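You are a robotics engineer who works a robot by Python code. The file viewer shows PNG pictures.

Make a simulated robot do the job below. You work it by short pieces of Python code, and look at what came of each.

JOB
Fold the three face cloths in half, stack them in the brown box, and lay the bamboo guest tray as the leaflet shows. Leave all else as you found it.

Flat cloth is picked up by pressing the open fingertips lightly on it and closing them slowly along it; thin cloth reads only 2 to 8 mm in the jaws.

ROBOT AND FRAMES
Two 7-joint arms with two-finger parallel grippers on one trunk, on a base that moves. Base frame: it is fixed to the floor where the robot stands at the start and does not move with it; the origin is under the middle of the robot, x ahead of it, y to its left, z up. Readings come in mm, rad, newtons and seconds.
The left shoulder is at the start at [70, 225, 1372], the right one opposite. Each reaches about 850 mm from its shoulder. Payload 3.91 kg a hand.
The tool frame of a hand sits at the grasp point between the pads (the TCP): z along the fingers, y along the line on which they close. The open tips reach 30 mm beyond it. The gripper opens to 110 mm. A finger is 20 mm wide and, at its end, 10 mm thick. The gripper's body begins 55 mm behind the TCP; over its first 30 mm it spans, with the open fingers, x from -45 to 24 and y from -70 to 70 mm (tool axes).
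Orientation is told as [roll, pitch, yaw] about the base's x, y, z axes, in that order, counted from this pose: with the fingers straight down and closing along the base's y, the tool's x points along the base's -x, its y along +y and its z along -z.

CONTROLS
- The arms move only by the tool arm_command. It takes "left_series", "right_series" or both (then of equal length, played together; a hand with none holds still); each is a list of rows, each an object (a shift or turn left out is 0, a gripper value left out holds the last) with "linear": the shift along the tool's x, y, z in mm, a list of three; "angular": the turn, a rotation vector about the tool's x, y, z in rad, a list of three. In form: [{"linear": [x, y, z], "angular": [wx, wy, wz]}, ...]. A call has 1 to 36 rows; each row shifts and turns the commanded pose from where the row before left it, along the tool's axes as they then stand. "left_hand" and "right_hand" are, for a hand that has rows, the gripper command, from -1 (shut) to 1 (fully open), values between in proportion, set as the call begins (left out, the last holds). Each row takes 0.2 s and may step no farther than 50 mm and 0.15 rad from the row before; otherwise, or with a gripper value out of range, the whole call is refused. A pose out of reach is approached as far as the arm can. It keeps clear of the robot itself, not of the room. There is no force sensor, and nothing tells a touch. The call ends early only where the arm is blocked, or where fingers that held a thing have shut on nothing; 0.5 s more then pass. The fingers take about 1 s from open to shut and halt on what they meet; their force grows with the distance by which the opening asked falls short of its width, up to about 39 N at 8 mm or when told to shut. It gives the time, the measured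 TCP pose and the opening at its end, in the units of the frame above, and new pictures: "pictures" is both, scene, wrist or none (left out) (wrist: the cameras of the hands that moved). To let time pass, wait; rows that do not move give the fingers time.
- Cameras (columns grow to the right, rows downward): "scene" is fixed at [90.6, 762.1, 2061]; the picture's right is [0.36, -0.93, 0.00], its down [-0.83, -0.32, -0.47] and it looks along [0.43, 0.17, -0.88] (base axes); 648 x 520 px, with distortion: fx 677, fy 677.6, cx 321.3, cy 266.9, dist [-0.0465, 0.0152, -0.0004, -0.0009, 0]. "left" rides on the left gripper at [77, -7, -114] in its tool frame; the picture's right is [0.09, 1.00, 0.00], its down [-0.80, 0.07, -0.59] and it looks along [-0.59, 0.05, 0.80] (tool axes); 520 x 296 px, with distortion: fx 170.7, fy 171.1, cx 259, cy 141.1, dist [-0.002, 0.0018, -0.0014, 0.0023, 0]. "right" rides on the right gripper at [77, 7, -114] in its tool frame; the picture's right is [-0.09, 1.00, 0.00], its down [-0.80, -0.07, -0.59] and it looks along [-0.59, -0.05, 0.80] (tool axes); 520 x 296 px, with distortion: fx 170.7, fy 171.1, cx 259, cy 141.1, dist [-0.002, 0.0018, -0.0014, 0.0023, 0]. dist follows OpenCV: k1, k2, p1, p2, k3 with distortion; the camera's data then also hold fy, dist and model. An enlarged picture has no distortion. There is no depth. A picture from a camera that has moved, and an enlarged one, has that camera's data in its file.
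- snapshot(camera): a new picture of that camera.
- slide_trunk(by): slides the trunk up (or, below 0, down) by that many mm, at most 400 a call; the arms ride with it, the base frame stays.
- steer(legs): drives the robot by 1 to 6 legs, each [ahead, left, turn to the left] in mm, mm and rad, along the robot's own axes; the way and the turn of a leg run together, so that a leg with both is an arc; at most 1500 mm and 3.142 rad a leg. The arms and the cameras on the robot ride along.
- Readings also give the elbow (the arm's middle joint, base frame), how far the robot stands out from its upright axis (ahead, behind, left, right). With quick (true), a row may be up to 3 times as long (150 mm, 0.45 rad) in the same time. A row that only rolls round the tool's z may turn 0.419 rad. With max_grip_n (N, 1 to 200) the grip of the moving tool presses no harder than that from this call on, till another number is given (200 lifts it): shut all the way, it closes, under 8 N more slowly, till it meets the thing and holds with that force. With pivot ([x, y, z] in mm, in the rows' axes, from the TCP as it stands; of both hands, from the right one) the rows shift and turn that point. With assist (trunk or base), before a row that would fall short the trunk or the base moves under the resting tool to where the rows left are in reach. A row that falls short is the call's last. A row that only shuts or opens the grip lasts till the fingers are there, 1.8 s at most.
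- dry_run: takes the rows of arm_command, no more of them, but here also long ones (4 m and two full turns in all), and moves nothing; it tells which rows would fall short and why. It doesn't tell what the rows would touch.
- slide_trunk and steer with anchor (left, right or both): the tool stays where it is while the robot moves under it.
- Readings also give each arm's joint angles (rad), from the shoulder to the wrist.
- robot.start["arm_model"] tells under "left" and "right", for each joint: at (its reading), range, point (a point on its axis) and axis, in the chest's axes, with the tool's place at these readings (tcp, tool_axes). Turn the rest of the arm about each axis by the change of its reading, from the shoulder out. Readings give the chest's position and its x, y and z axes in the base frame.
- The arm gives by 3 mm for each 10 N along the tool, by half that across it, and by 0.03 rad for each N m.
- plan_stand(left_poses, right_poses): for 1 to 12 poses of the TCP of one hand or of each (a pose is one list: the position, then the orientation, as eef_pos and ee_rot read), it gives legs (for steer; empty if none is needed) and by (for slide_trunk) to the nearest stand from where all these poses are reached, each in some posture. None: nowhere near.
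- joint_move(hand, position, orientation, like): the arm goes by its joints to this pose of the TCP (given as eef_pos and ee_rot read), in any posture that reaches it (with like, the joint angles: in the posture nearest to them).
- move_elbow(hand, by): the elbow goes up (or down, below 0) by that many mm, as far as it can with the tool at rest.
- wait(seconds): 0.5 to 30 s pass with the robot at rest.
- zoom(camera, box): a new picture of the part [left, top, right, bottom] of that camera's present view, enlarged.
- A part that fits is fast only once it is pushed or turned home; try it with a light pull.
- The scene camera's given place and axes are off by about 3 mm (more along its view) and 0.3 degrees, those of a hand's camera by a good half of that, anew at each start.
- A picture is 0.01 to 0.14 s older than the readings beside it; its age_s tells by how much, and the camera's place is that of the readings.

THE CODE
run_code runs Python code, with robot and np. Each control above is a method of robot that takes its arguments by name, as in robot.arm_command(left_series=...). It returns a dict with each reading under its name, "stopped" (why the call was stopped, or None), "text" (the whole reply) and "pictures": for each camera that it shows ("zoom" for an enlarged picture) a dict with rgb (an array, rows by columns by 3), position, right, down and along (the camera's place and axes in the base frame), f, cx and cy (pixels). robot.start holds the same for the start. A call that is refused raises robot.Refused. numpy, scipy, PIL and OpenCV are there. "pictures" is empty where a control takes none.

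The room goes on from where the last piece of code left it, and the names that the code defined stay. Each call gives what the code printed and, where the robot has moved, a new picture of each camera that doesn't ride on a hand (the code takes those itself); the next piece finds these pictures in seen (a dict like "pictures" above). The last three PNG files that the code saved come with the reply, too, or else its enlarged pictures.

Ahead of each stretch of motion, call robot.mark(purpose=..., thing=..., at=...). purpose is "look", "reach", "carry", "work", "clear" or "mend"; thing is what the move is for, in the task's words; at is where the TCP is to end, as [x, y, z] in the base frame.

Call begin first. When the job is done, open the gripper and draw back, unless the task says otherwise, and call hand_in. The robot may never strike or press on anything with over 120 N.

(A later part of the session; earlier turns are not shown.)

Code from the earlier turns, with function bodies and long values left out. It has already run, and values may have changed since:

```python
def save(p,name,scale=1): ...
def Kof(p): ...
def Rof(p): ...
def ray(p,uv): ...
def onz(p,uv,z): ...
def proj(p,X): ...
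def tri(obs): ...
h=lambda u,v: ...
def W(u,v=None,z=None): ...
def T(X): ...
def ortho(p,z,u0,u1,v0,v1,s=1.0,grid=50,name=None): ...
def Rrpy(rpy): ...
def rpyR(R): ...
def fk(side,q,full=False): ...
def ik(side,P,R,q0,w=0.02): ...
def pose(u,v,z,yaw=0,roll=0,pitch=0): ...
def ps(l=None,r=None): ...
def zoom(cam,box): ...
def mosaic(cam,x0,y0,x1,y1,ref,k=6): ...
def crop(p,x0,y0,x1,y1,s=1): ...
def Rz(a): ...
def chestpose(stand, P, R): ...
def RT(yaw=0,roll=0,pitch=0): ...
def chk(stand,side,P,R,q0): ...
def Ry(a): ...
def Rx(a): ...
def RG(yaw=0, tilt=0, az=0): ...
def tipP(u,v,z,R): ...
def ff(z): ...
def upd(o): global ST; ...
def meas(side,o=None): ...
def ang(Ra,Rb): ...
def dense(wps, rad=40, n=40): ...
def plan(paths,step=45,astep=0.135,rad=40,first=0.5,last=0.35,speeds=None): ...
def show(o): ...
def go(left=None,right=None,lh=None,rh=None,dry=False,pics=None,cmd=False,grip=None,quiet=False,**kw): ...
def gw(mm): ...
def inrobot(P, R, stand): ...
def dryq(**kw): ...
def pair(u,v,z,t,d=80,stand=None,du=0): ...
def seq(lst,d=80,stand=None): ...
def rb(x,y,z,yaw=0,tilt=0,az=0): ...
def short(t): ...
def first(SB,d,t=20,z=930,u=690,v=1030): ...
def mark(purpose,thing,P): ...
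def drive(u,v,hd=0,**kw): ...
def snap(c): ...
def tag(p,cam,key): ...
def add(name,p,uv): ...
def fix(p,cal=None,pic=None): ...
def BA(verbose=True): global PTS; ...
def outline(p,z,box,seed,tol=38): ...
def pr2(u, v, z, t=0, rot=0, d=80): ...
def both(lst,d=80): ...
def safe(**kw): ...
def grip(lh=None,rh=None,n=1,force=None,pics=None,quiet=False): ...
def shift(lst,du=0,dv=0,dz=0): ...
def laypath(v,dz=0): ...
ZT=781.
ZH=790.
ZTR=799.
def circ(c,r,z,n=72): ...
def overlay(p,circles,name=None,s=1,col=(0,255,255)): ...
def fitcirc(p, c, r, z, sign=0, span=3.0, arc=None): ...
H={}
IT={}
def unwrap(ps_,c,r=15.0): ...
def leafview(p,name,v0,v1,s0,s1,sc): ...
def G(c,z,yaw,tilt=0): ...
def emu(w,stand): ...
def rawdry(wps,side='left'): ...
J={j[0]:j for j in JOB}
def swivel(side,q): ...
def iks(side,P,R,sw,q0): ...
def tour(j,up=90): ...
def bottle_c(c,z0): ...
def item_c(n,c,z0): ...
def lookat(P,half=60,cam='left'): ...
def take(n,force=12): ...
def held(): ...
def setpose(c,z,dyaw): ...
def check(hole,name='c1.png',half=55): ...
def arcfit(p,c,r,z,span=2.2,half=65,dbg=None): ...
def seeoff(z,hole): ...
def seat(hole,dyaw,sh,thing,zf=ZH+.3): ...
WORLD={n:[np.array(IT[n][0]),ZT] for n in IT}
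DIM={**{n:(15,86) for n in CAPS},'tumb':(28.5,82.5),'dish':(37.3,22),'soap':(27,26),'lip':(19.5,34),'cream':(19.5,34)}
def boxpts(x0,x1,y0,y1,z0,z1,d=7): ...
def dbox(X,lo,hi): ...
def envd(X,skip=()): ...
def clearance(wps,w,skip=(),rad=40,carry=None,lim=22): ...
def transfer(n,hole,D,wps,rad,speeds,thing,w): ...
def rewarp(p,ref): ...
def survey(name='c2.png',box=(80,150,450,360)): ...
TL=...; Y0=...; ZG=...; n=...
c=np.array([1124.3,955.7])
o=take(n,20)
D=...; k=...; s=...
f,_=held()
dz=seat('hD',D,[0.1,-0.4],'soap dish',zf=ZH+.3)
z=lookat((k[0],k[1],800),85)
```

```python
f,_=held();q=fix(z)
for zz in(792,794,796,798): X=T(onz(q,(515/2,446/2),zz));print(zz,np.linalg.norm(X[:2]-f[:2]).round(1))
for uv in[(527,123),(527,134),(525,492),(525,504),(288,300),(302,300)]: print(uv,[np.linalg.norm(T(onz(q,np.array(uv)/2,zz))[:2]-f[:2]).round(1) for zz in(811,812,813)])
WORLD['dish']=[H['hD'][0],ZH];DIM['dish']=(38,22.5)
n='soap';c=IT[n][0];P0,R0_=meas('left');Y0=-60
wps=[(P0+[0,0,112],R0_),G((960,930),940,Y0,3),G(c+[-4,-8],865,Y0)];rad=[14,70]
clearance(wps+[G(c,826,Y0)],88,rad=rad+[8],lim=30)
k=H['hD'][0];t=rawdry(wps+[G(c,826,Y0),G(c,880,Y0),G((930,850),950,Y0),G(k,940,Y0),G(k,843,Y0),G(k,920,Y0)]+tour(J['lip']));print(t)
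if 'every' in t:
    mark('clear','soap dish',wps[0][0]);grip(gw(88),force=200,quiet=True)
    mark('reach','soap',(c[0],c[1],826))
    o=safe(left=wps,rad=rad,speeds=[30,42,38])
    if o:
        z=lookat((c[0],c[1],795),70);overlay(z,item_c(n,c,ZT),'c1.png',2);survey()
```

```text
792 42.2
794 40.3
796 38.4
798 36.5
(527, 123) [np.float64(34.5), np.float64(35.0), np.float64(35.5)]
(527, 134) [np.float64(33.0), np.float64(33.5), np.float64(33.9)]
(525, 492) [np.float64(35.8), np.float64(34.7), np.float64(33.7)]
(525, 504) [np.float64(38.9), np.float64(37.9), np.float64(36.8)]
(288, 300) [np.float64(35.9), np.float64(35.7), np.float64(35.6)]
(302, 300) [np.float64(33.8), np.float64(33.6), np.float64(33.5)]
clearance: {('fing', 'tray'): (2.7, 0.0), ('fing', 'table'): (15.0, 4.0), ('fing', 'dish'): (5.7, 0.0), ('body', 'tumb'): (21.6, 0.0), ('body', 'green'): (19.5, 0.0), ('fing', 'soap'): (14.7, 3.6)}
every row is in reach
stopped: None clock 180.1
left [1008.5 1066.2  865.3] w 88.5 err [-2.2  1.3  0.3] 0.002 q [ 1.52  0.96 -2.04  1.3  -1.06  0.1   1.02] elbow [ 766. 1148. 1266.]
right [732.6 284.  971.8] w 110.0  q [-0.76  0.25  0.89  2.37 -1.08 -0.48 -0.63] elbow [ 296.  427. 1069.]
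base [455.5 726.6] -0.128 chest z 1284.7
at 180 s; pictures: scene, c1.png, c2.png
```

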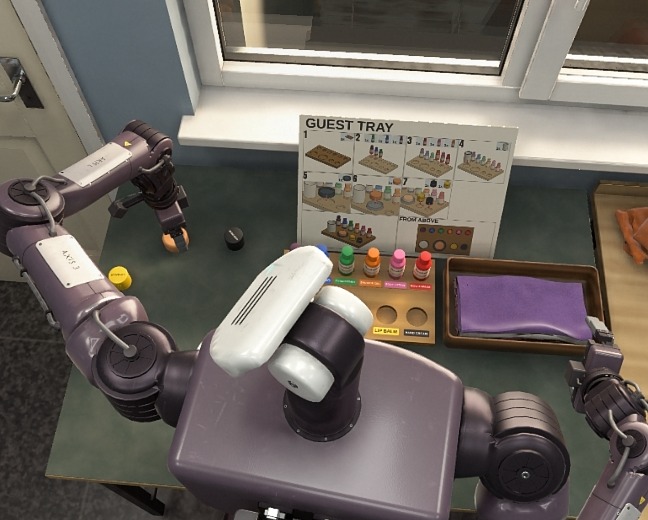

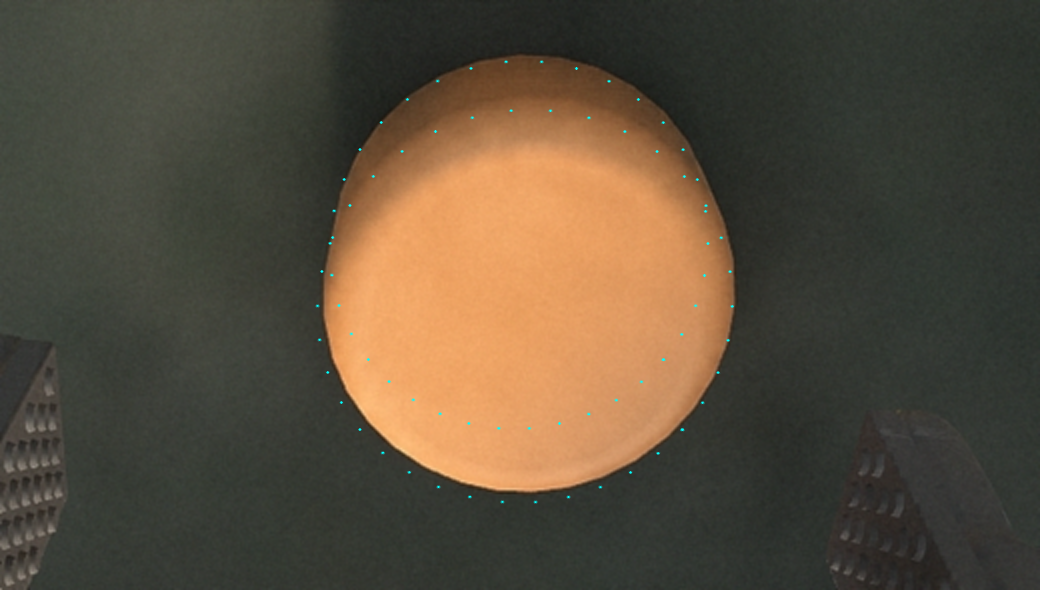

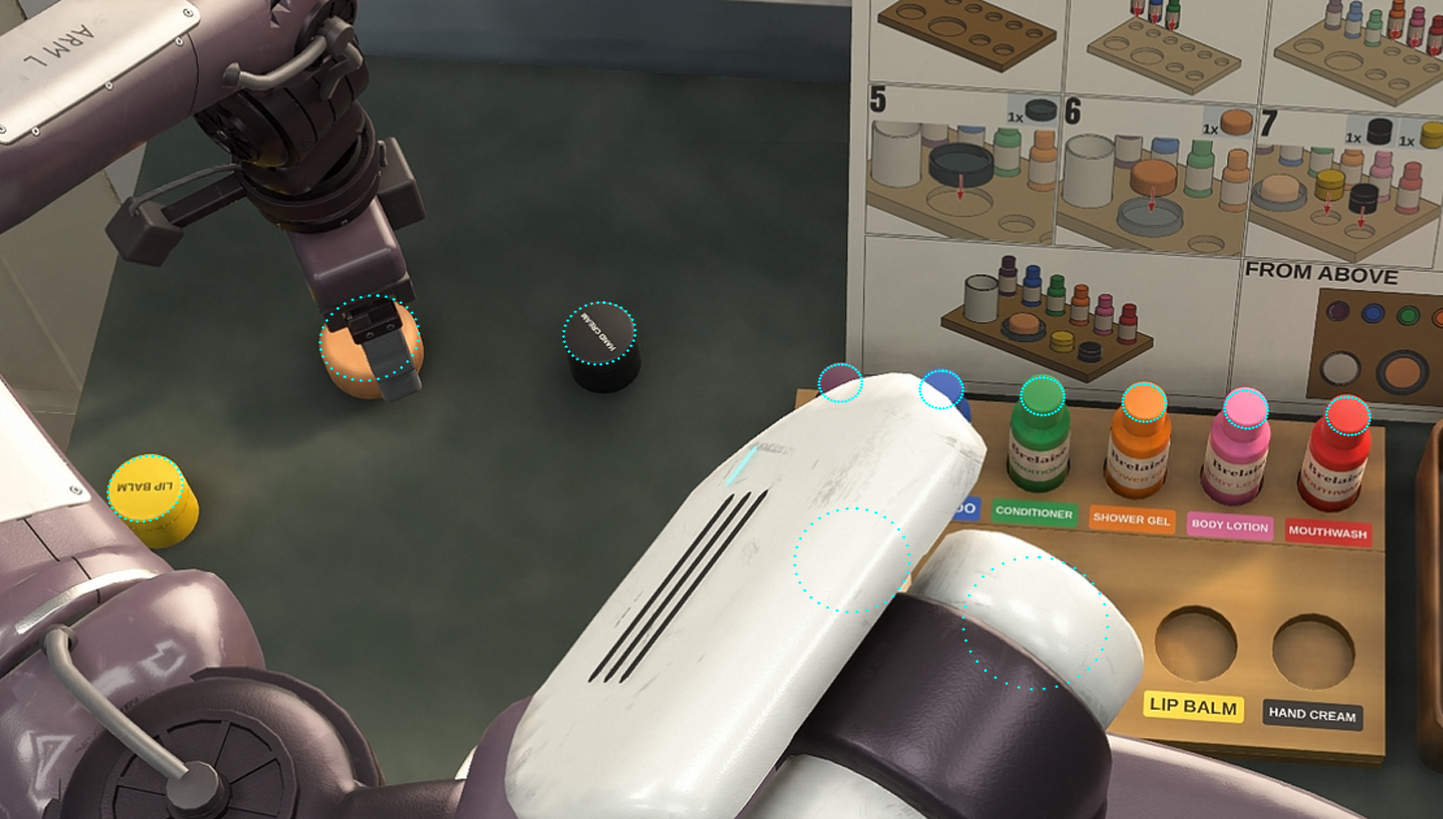

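```python
c=np.array([1014.6,1073.6]);IT['soap']=(c,27,805);WORLD['soap']=[c,ZT];ZG=ZT+12.8+30
mark('reach','soap',(c[0],c[1],ZG))
o=safe(left=[G(c,848,Y0),G(c,ZG,Y0)],speeds=[16,12],rad=6,lh=gw(76))
o=take(n,15)
if 48<o['left_width']<58:
    k=H['hD'][0];D=0
    wps=[setpose(c,ZT+22,0),setpose(c+[-20,-45],ZT+105,0),setpose((925,850),ZT+128,0),setpose(k+[3,20],ZT+122,D),setpose(k,ZTR+65,D),setpose(k,818,D)];rad=[8,35,60,18,10]
    clearance(wps,54,skip=(n,),rad=rad,carry=n,lim=28)
    mark('carry','soap',setpose(k,801,D)[0])
    o=safe(left=wps,speeds=[18,32,40,38,24,20],rad=rad)
    if o:
        f,_=held();print(f.round(1));z=lookat((k[0],k[1],812),85)
        overlay(z,[(k,38,810),(k,33.5,812),(f,27,f[2]+2)],'c1.png',2)
```

```text
stopped: None clock 182.1
left [1015.  1073.4  823.8] w 76.5 err [ 0.4 -0.2  0. ] 0.003 q [ 1.41  0.89 -2.04  1.16 -0.98  0.13  0.98] elbow [ 777. 1132. 1244.]
right [732.5 284.1 971.7] w 110.0  q [-0.76  0.25  0.89  2.37 -1.08 -0.48 -0.63] elbow [ 296.  427. 1069.]
base [455.5 726.6] -0.128 chest z 1284.7
width 50.8 foot in tool [ 0.7  0.1 42. ] dy 0.7
clearance: {('fing', 'table'): (11.9, 0.0), ('load', 'table'): (0.0, 0.0), ('load', 'dish'): (5.5, 6.0), ('fing', 'dish'): (17.4, 6.0), ('load', 'tray'): (19.0, 6.0)}
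stopped: None clock 188.6
left [868.3 697.5 859.3] w 50.8 err [ 1.4 -0.3 -0.7] 0.003 q [ 1.48  0.25 -2.    1.63 -1.12 -0.12  2.02] elbow [ 850.  956. 1249.]
right [732.4 282.6 971.1] w 110.0  q [-0.76  0.25  0.89  2.37 -1.08 -0.48 -0.63] elbow [ 296.  427. 1069.]
base [455.5 726.6] -0.128 chest z 1284.7
[868.  698.2 817.3]
at 189 s; pictures: scene, c1.png
```

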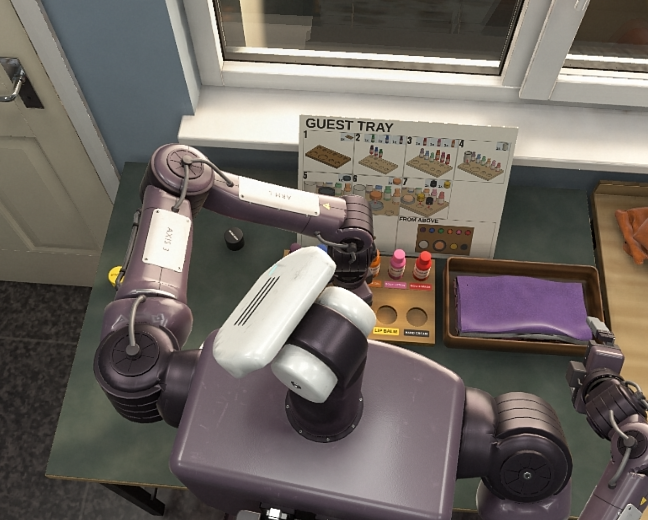

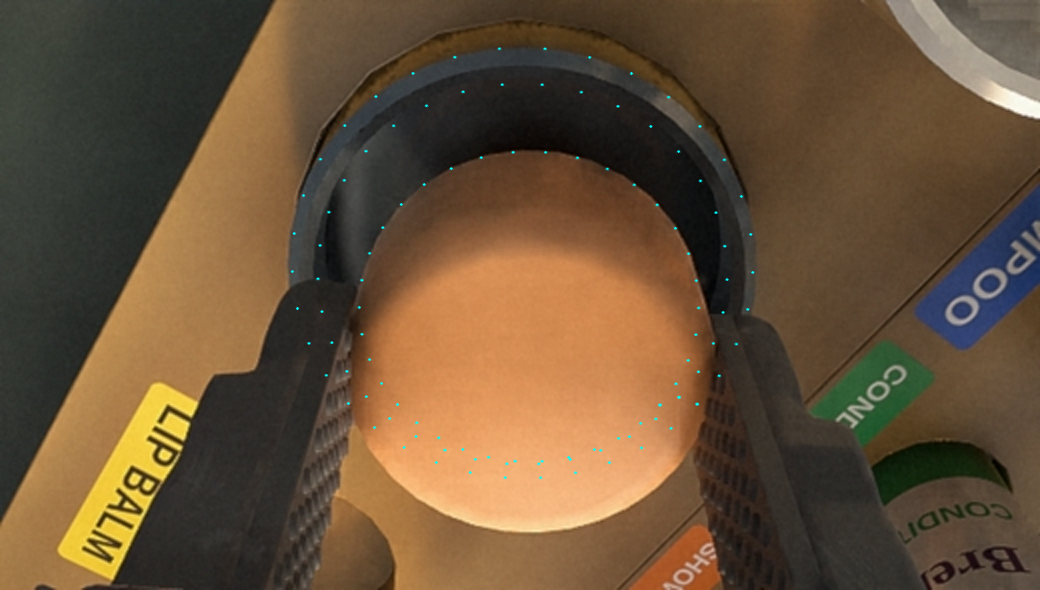

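```python
dz=seat('hD',D,[0,0],'soap',zf=801.2)
if abs(dz)<2.5:
    WORLD['soap']=[H['hD'][0],801]
    n='lip';c=IT[n][0];P0,R0_=meas('left');Y0=-75
    wps=[(P0+[0,0,100],R0_),G((885,930),942,-68),G(c+[-2,-10],880,Y0)];rad=[14,70]
    clearance(wps+[G(c,826,Y0)],64,rad=rad+[8],lim=30)
    k=H['hL'][0];t=rawdry(wps+[G(c,826,Y0),G(c,880,Y0),G((790,900),900,Y0),G((780,700),890,Y0),G(k,880,Y0),G(k,835,Y0),G(k,920,Y0)]+tour(J['cream']));print(t)
    if 'every' in t:
        mark('clear','soap',wps[0][0]);grip(gw(64),force=200,quiet=True)
        save(lookat((866,698,812),85),'c2.png',1.5)
        mark('reach','lip balm',(c[0],c[1],826))
        o=safe(left=wps,rad=rad,speeds=[30,42,40])
        if o:
            z=lookat((c[0],c[1],800),70);overlay(z,item_c(n,c,ZT),'c1.png',1.5);c2,e=arcfit(z,c,19.5,ZT+.7,2.5);print((c2-c).round(1),e)
```

```text
seated foot [866.5 697.7 802.8] off [-0.1 -0.6] dz 1.6
clearance: {('fing', 'tray'): (15.8, 0.0), ('fing', 'dish'): (2.3, 0.0), ('fing', 'soap'): (4.6, 0.1), ('body', 'green'): (24.6, 0.0), ('fing', 'lip'): (10.9, 3.6), ('fing', 'table'): (15.0, 4.0)}
every row is in reach
stopped: None clock 194.8
left [ 905.  1163.2  877.5] w 63.8 err [-2.1  0.8 -2.5] 0.008 q [ 1.68  1.4  -2.18  1.59 -1.06  0.01  0.58] elbow [ 658. 1219. 1281.]
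right [732.5 284.5 971.9] w 110.0  q [-0.76  0.25  0.89  2.37 -1.08 -0.48 -0.63] elbow [ 297.  426. 1068.]
base [455.5 726.6] -0.128 chest z 1284.5
[-0.1  0.6] 0.07752138214957327
at 195 s; pictures: scene, c2.png, c1.png
```

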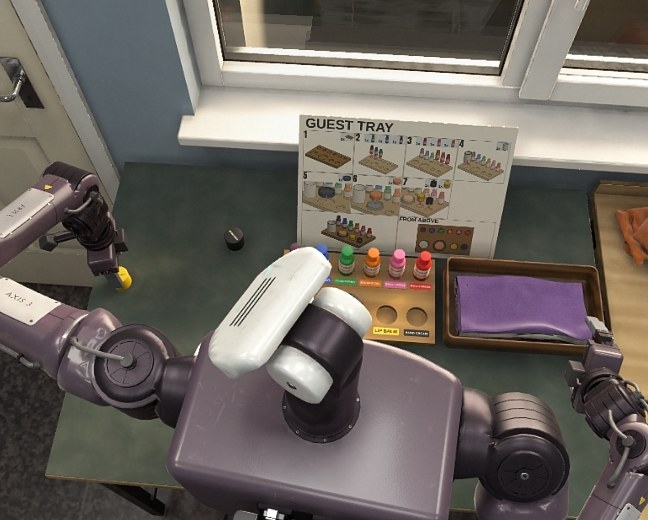

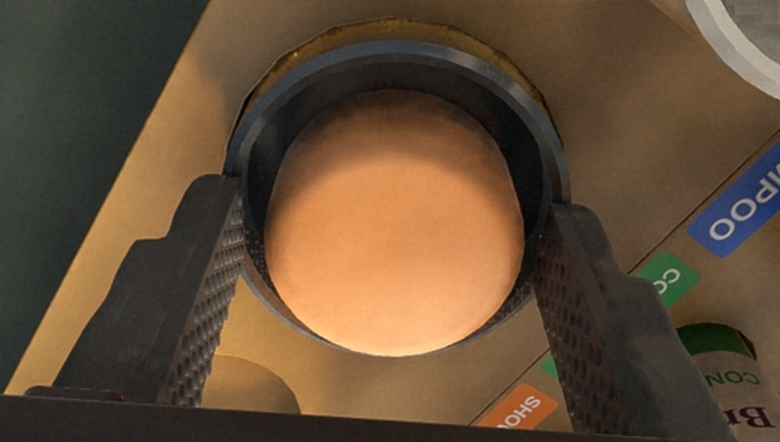

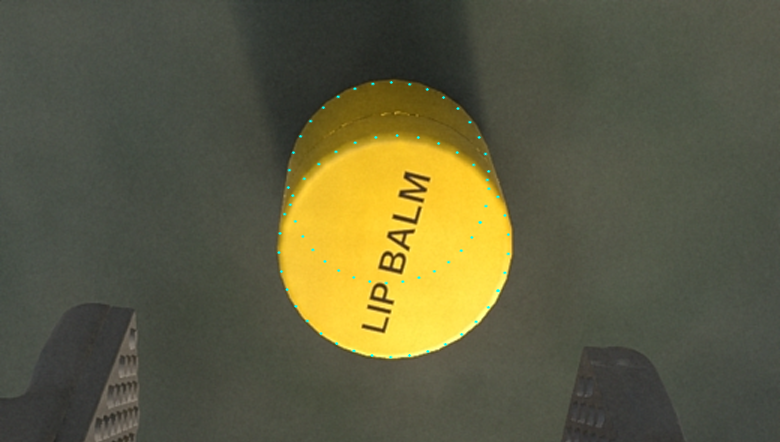

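```python
c=(c+c2)/2;IT[n]=(c,19.5,815);ZG=ZT+13.5+30
mark('reach','lip balm',(c[0],c[1],ZG))
o=safe(left=[G(c,855,Y0),G(c,ZG,Y0)],speeds=[20,15],rad=6,quiet=True)
o=take(n,12)
if 35<o['left_width']<42:
    k=H['hL'][0];D=-5
    s=transfer(n,'hL',D,[setpose(c,ZT+25,0),setpose(c+[-10,-110],ZT+122,0),setpose((868,770),ZT+128,-3),setpose(k+[0,12],ZT+100,D),setpose(k,ZTR+50,D),setpose(k,ZTR+7,D)],[10,60,50,22,10],[20,38,45,38,24,18],'lip balm',39)
```

```text
width 39.0 foot in tool [ 0.3  0.1 44.3] dy 0.2
clearance: {('fing', 'table'): (14.2, 0.0), ('load', 'table'): (0.0, 0.0), ('load', 'tray'): (7.0, 6.0), ('fing', 'tray'): (21.2, 6.0)}
stopped: None clock 204.2
left [866.  614.6 849.8] w 39.0 err [-0.5  0.5 -0.5] 0.002 q [ 1.45 -0.03 -2.01  1.37 -1.12 -0.03  1.72] elbow [ 843.  874. 1240.]
right [732.4 282.8 971.2] w 110.0  q [-0.76  0.25  0.89  2.37 -1.08 -0.48 -0.63] elbow [ 296.  426. 1068.]
base [455.5 726.6] -0.128 chest z 1283.5
foot [865.8 614.9 805.5] off [-0.6  0.5] lean [0.11 0.02]
seen: hole [ 0.23 -0.45] 0.1 foot [0.52 0.46] 0.1 -> aim shift [-0.29 -0.91]
at 204 s; pictures: scene, c1.png
```

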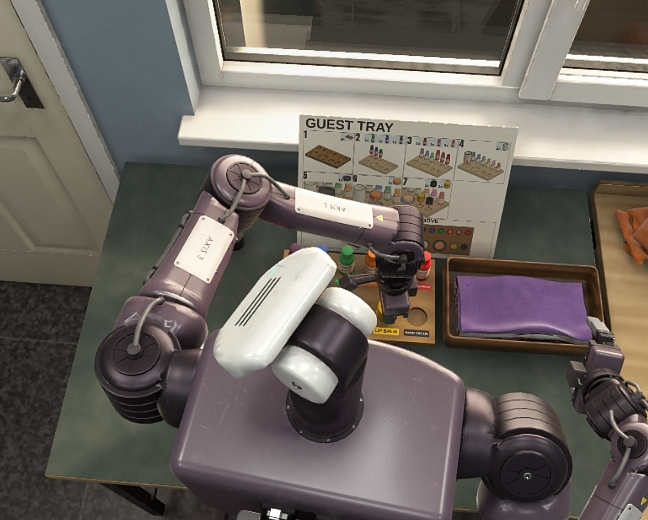

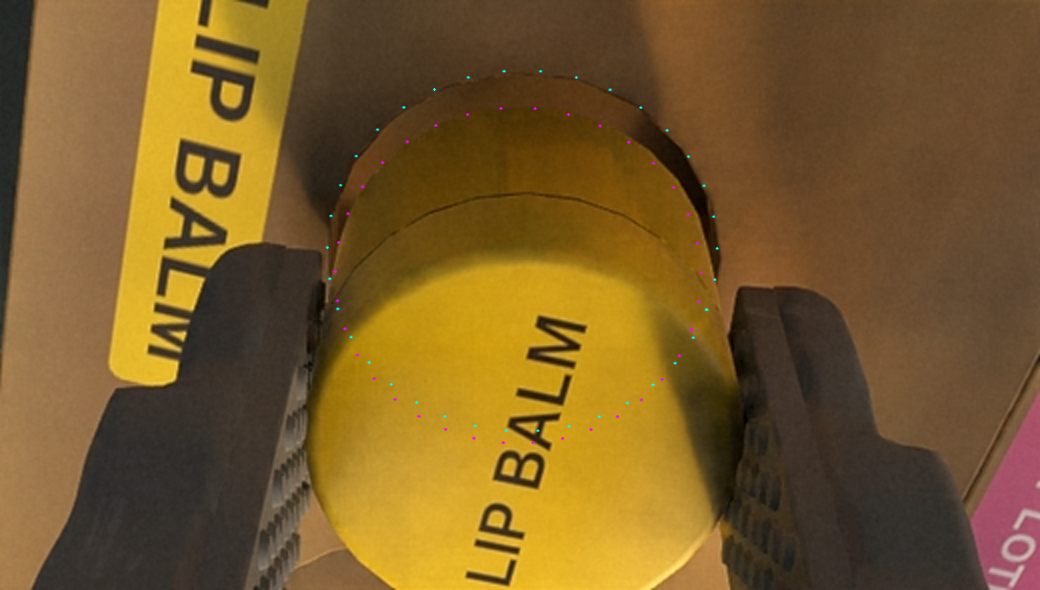

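```python
dz=seat('hL',D,[-0.3,-0.6],'lip balm',zf=ZH)
if abs(dz)<2.5:
    WORLD['lip']=[H['hL'][0],ZH]
    n='cream';c=IT[n][0];P0,R0_=meas('left');Y0=-80
    wps=[(P0+[0,4,104],R0_),G((985,880),945,Y0),G(c+[-2,-6],880,Y0)];rad=[14,45]
    clearance(wps+[G(c,826,Y0)],58,rad=rad+[8],lim=30)
    k=H['hC'][0];t=rawdry(wps+[G(c,826,Y0),G(c,900,Y0),G((930,800),950,Y0),G((875,600),930,Y0),G(k,880,Y0),G(k,833,Y0),G(k,920,Y0)]);print(t)
    if 'every' in t:
        mark('clear','lip balm',wps[0][0]);grip(gw(58),force=200,quiet=True)
        mark('reach','hand cream',(c[0],c[1],825))
        o=safe(left=wps,rad=rad,speeds=[30,42,34])
        if o:
            z=lookat((c[0],c[1],800),70);overlay(z,item_c(n,c,ZT),'c1.png',1.5);c2,e=arcfit(z,c,19.5,ZT+.7,2.5);print((c2-c).round(1),e);survey()
```

```text
seated foot [866.  613.7 790.9] off [-0.  -0.1] dz 0.9
clearance: {('fing', 'tray'): (6.2, 0.0), ('fing', 'table'): (15.0, 4.0), ('fing', 'lip'): (9.0, 0.0), ('body', 'orange'): (26.5, 0.0), ('body', 'pink'): (19.4, 0.0), ('fing', 'cream'): (8.5, 3.6)}
every row is in reach
stopped: None clock 209.9
left [1018.2  938.9  879.7] w 58.0 err [-0.2 -0.2 -0.3] 0.002 q [ 1.64  0.7  -2.19  1.39 -1.01  0.15  1.02] elbow [ 814. 1085. 1291.]
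right [732.5 283.7 971.5] w 110.0  q [-0.76  0.25  0.89  2.37 -1.08 -0.48 -0.63] elbow [ 296.  427. 1068.]
base [455.5 726.6] -0.128 chest z 1284.2
[0.3 1. ] 0.059781275752190055
at 210 s; pictures: scene, c1.png, c2.png
```

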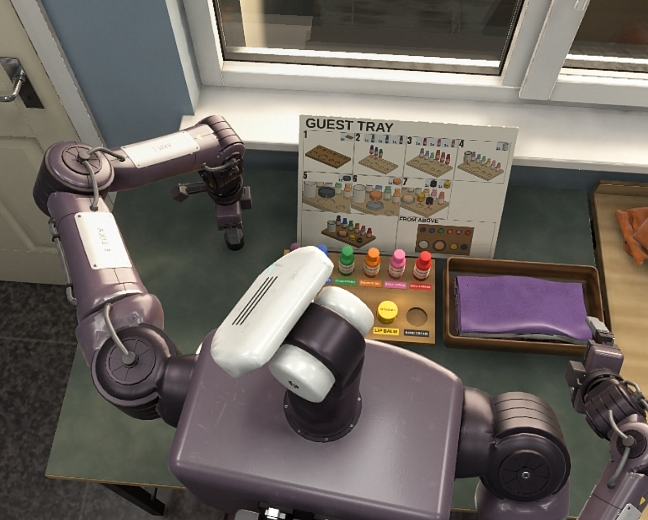

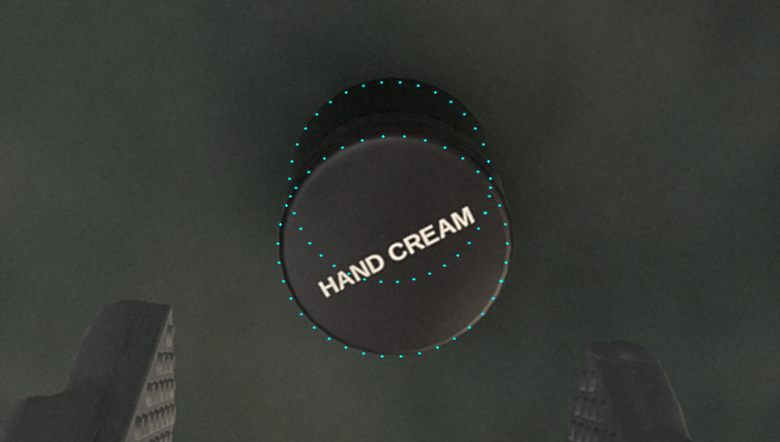

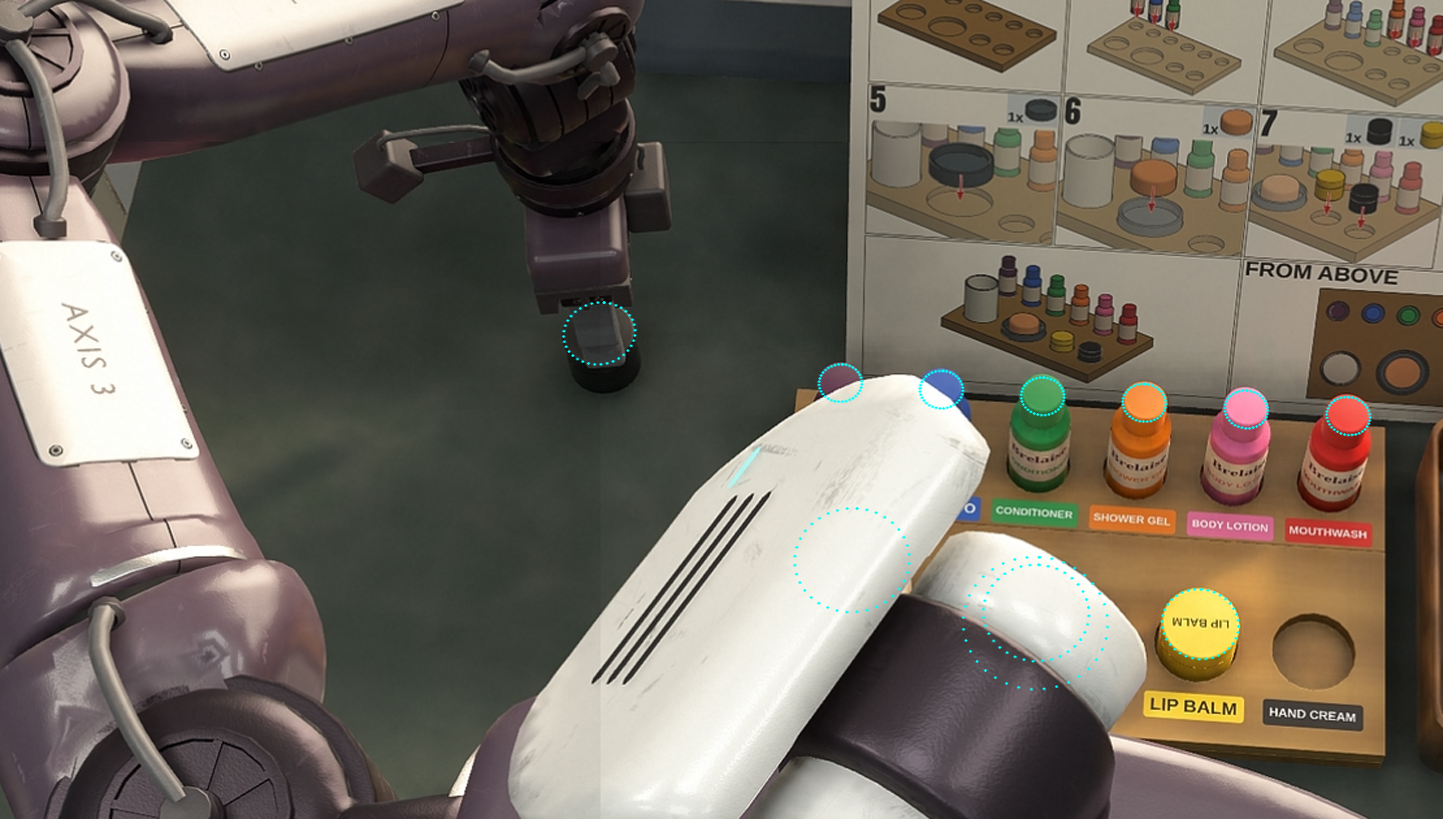

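```python
c=(c+c2)/2;IT[n]=(c,19.5,815);ZG=ZT+14+30
mark('reach','hand cream',(c[0],c[1],ZG))
o=safe(left=[G(c,855,Y0),G(c,ZG,Y0)],speeds=[20,15],rad=6,quiet=True)
o=take(n,12)
if 35<o['left_width']<42:
    k=H['hC'][0];D=0
    s=transfer(n,'hC',D,[setpose(c,ZT+25,0),setpose(c+[-25,-22],ZT+124,0),setpose((905,750),ZT+130,0),setpose(k+[2,14],ZT+100,D),setpose(k,ZTR+50,D),setpose(k,ZTR+7,D)],[10,35,60,22,10],[20,34,42,40,24,18],'hand cream',39)
```

```text
width 39.2 foot in tool [ 0.6 -0.1 43.8] dy 0.8
clearance: {('fing', 'table'): (13.6, 0.0), ('load', 'table'): (-0.0, 0.0), ('load', 'tray'): (7.0, 6.0), ('fing', 'tray'): (20.6, 6.0)}
stopped: None clock 218.1
left [868.  553.2 849.2] w 39.0 err [ 1.9  0.1 -0.6] 0.005 q [ 1.44 -0.25 -2.05  1.11 -1.1   0.08  1.71] elbow [ 821.  811. 1240.]
right [732.4 282.6 971.1] w 110.0  q [-0.76  0.25  0.89  2.37 -1.08 -0.48 -0.64] elbow [ 296.  428. 1069.]
base [455.5 726.6] -0.128 chest z 1285.5
foot [867.8 553.6 805.4] off [1.7 0.2] lean [ 0.3  -0.06]
seen: hole [ 0.51 -0.48] 0.08 foot [0.81 0.29] 0.08 -> aim shift [-0.3  -0.77]
at 218 s; pictures: scene, c1.png
```

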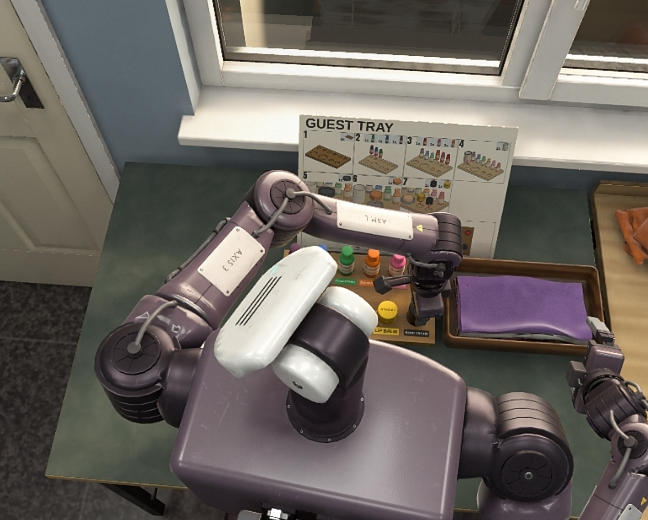

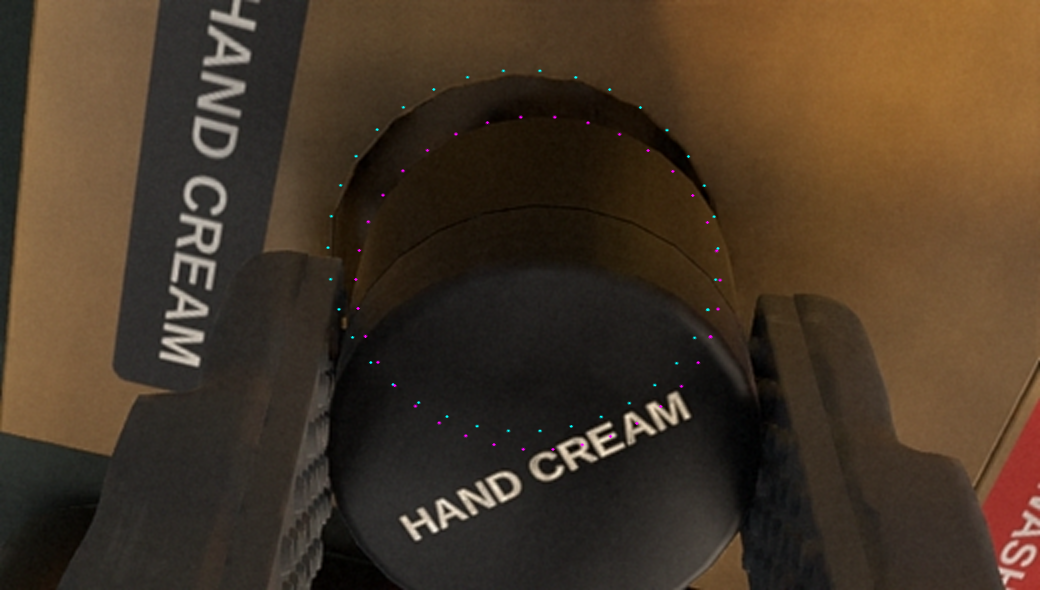

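```python
dz=seat('hC',D,[-0.3,-0.5],'hand cream',zf=ZH)
if abs(dz)<2.5:
    WORLD['cream']=[H['hC'][0],ZH];P0,R0_=meas('left')
    wps=[(P0+[-2,2,95],R0_),G((770,735),990,-88,0)]
    clearance(wps,70,rad=14,lim=30);t=rawdry(wps);print(t)
    if 'every' in t:
        mark('clear','hand cream',wps[-1][0]);grip(gw(70),force=200,quiet=True)
        o=safe(left=wps[:1],step=30,last=.7,quiet=True)
        o=safe(left=wps[1:],step=42,lh=1)
        L6=snap('left');ML6=tag(mosaic('left',200,0,480,190,L6,k=5),'left','x');cs=[]
        for m,(cc,z0) in WORLD.items(): cs+=item_c(m,cc,z0)[:1]
        overlay(ML6,cs,'c1.png',1.1)
        save(zoom('scene',[430,230,630,390]),'c3.png',1.5);survey()
```

```text
seated foot [865.8 552.5 790.9] off [ 0.  -0.4] dz 0.9
clearance: {('fing', 'tray'): (5.5, 0.0), ('fing', 'table'): (23.5, 0.0), ('fing', 'cream'): (14.8, 0.2), ('fing', 'red'): (29.6, 0.0), ('body', 'red'): (20.4, 0.0), ('body', 'pink'): (27.9, 0.0)}
every row is in reach
stopped: None clock 223.3
left [769.8 735.  990.4] w 110.0 err [-0.2 -0.   0.4] 0.006 q [ 1.84  0.38 -1.93  2.24 -1.22  0.04  1.98] elbow [ 839.  995. 1354.]
right [732.6 282.6 971.1] w 110.0  q [-0.76  0.25  0.89  2.37 -1.08 -0.48 -0.64] elbow [ 297.  427. 1069.]
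base [455.5 726.6] -0.128 chest z 1285.2
at 223 s; pictures: scene, c1.png, c3.png, c2.png
```

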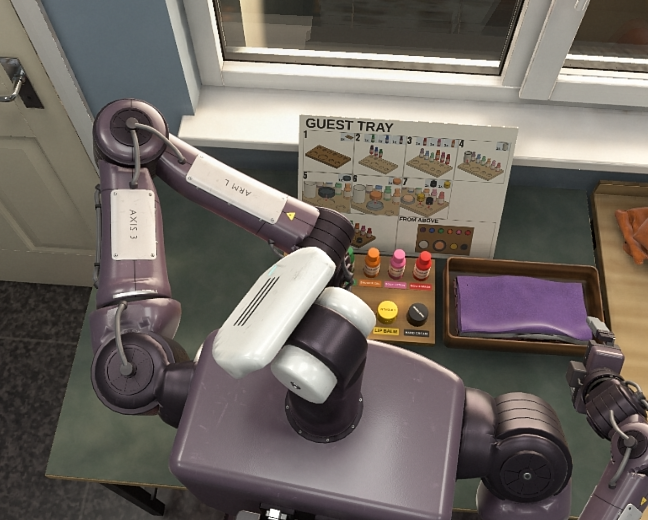

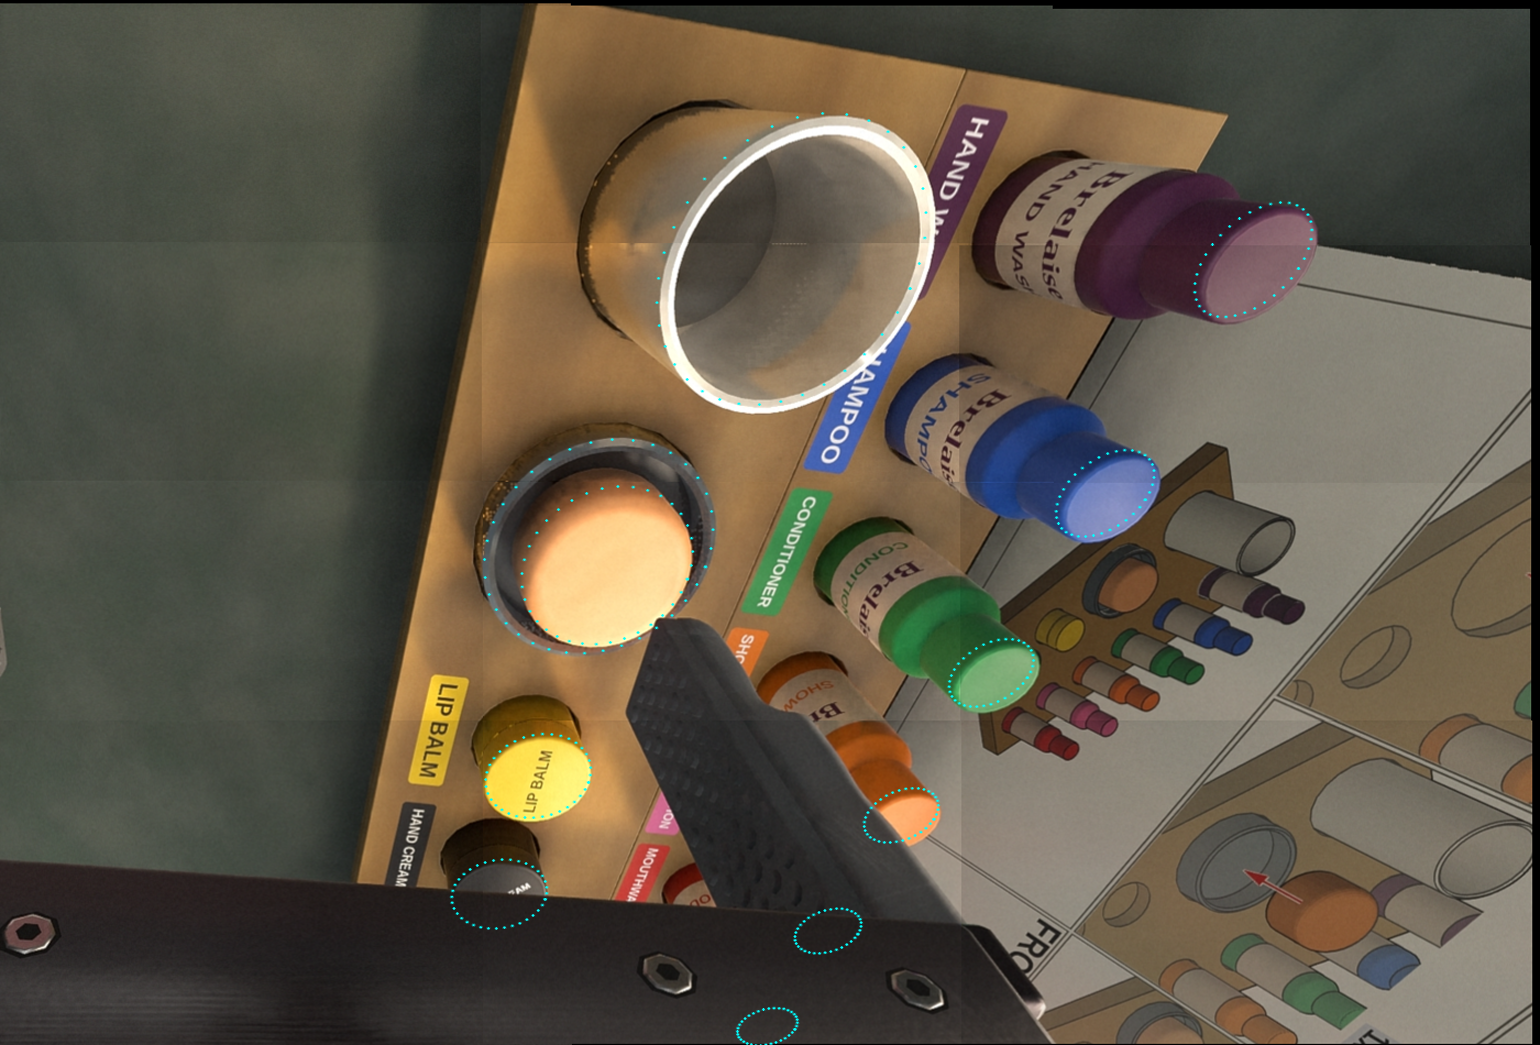

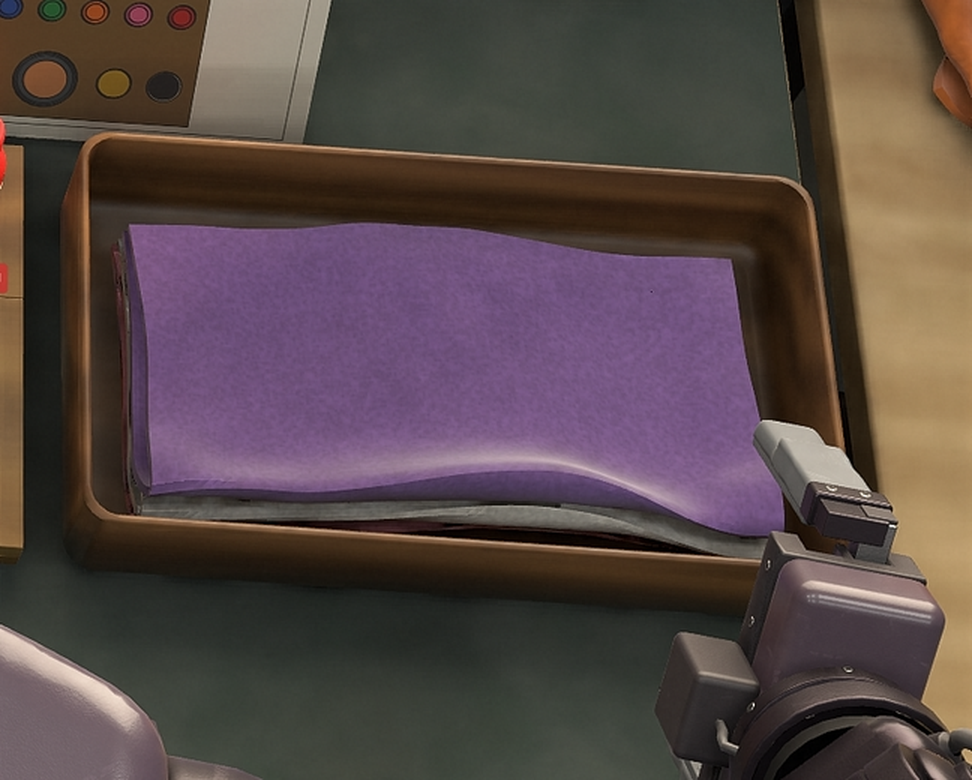

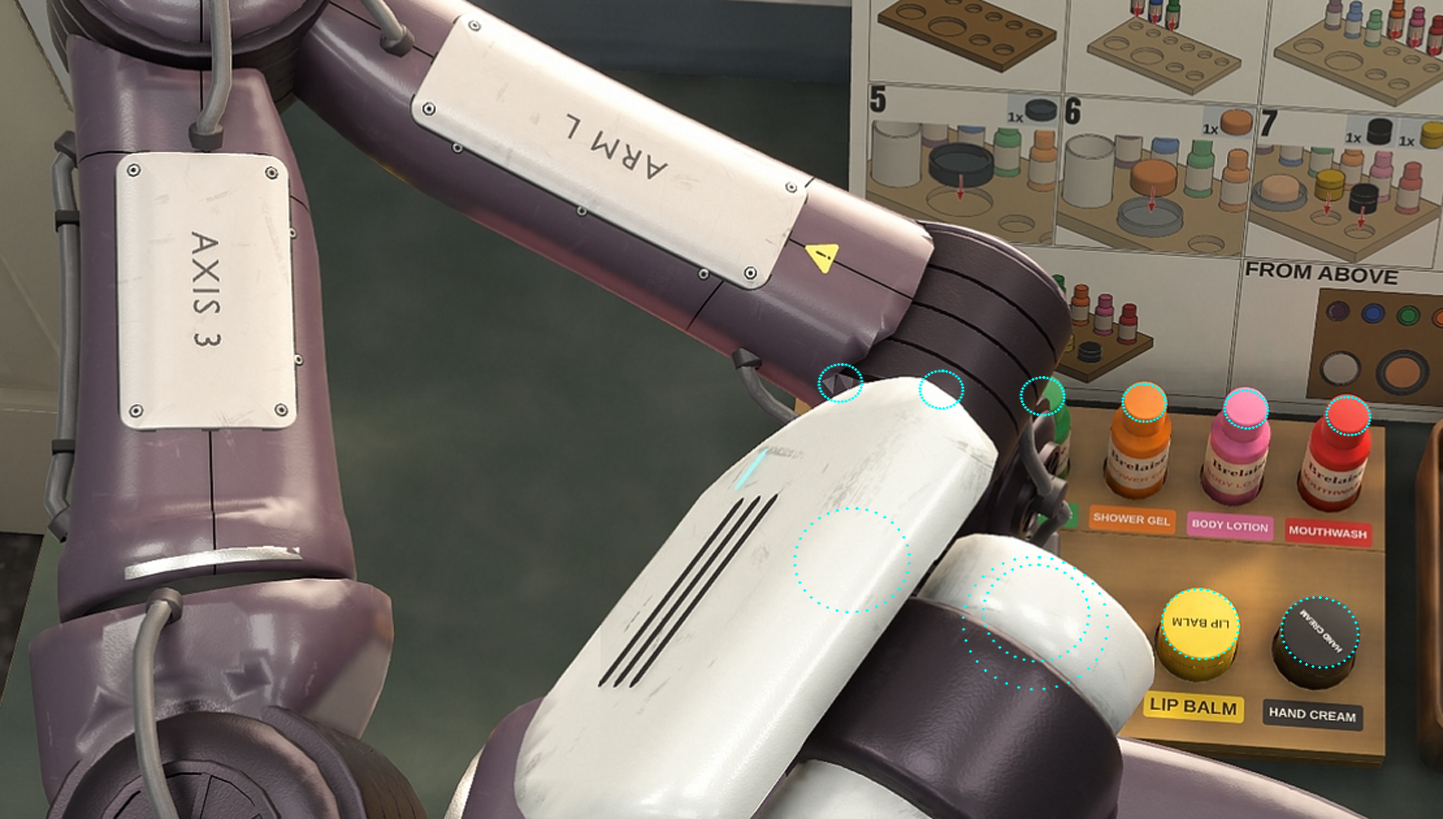

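Request:
hand_in()

```text
Handed in.
```

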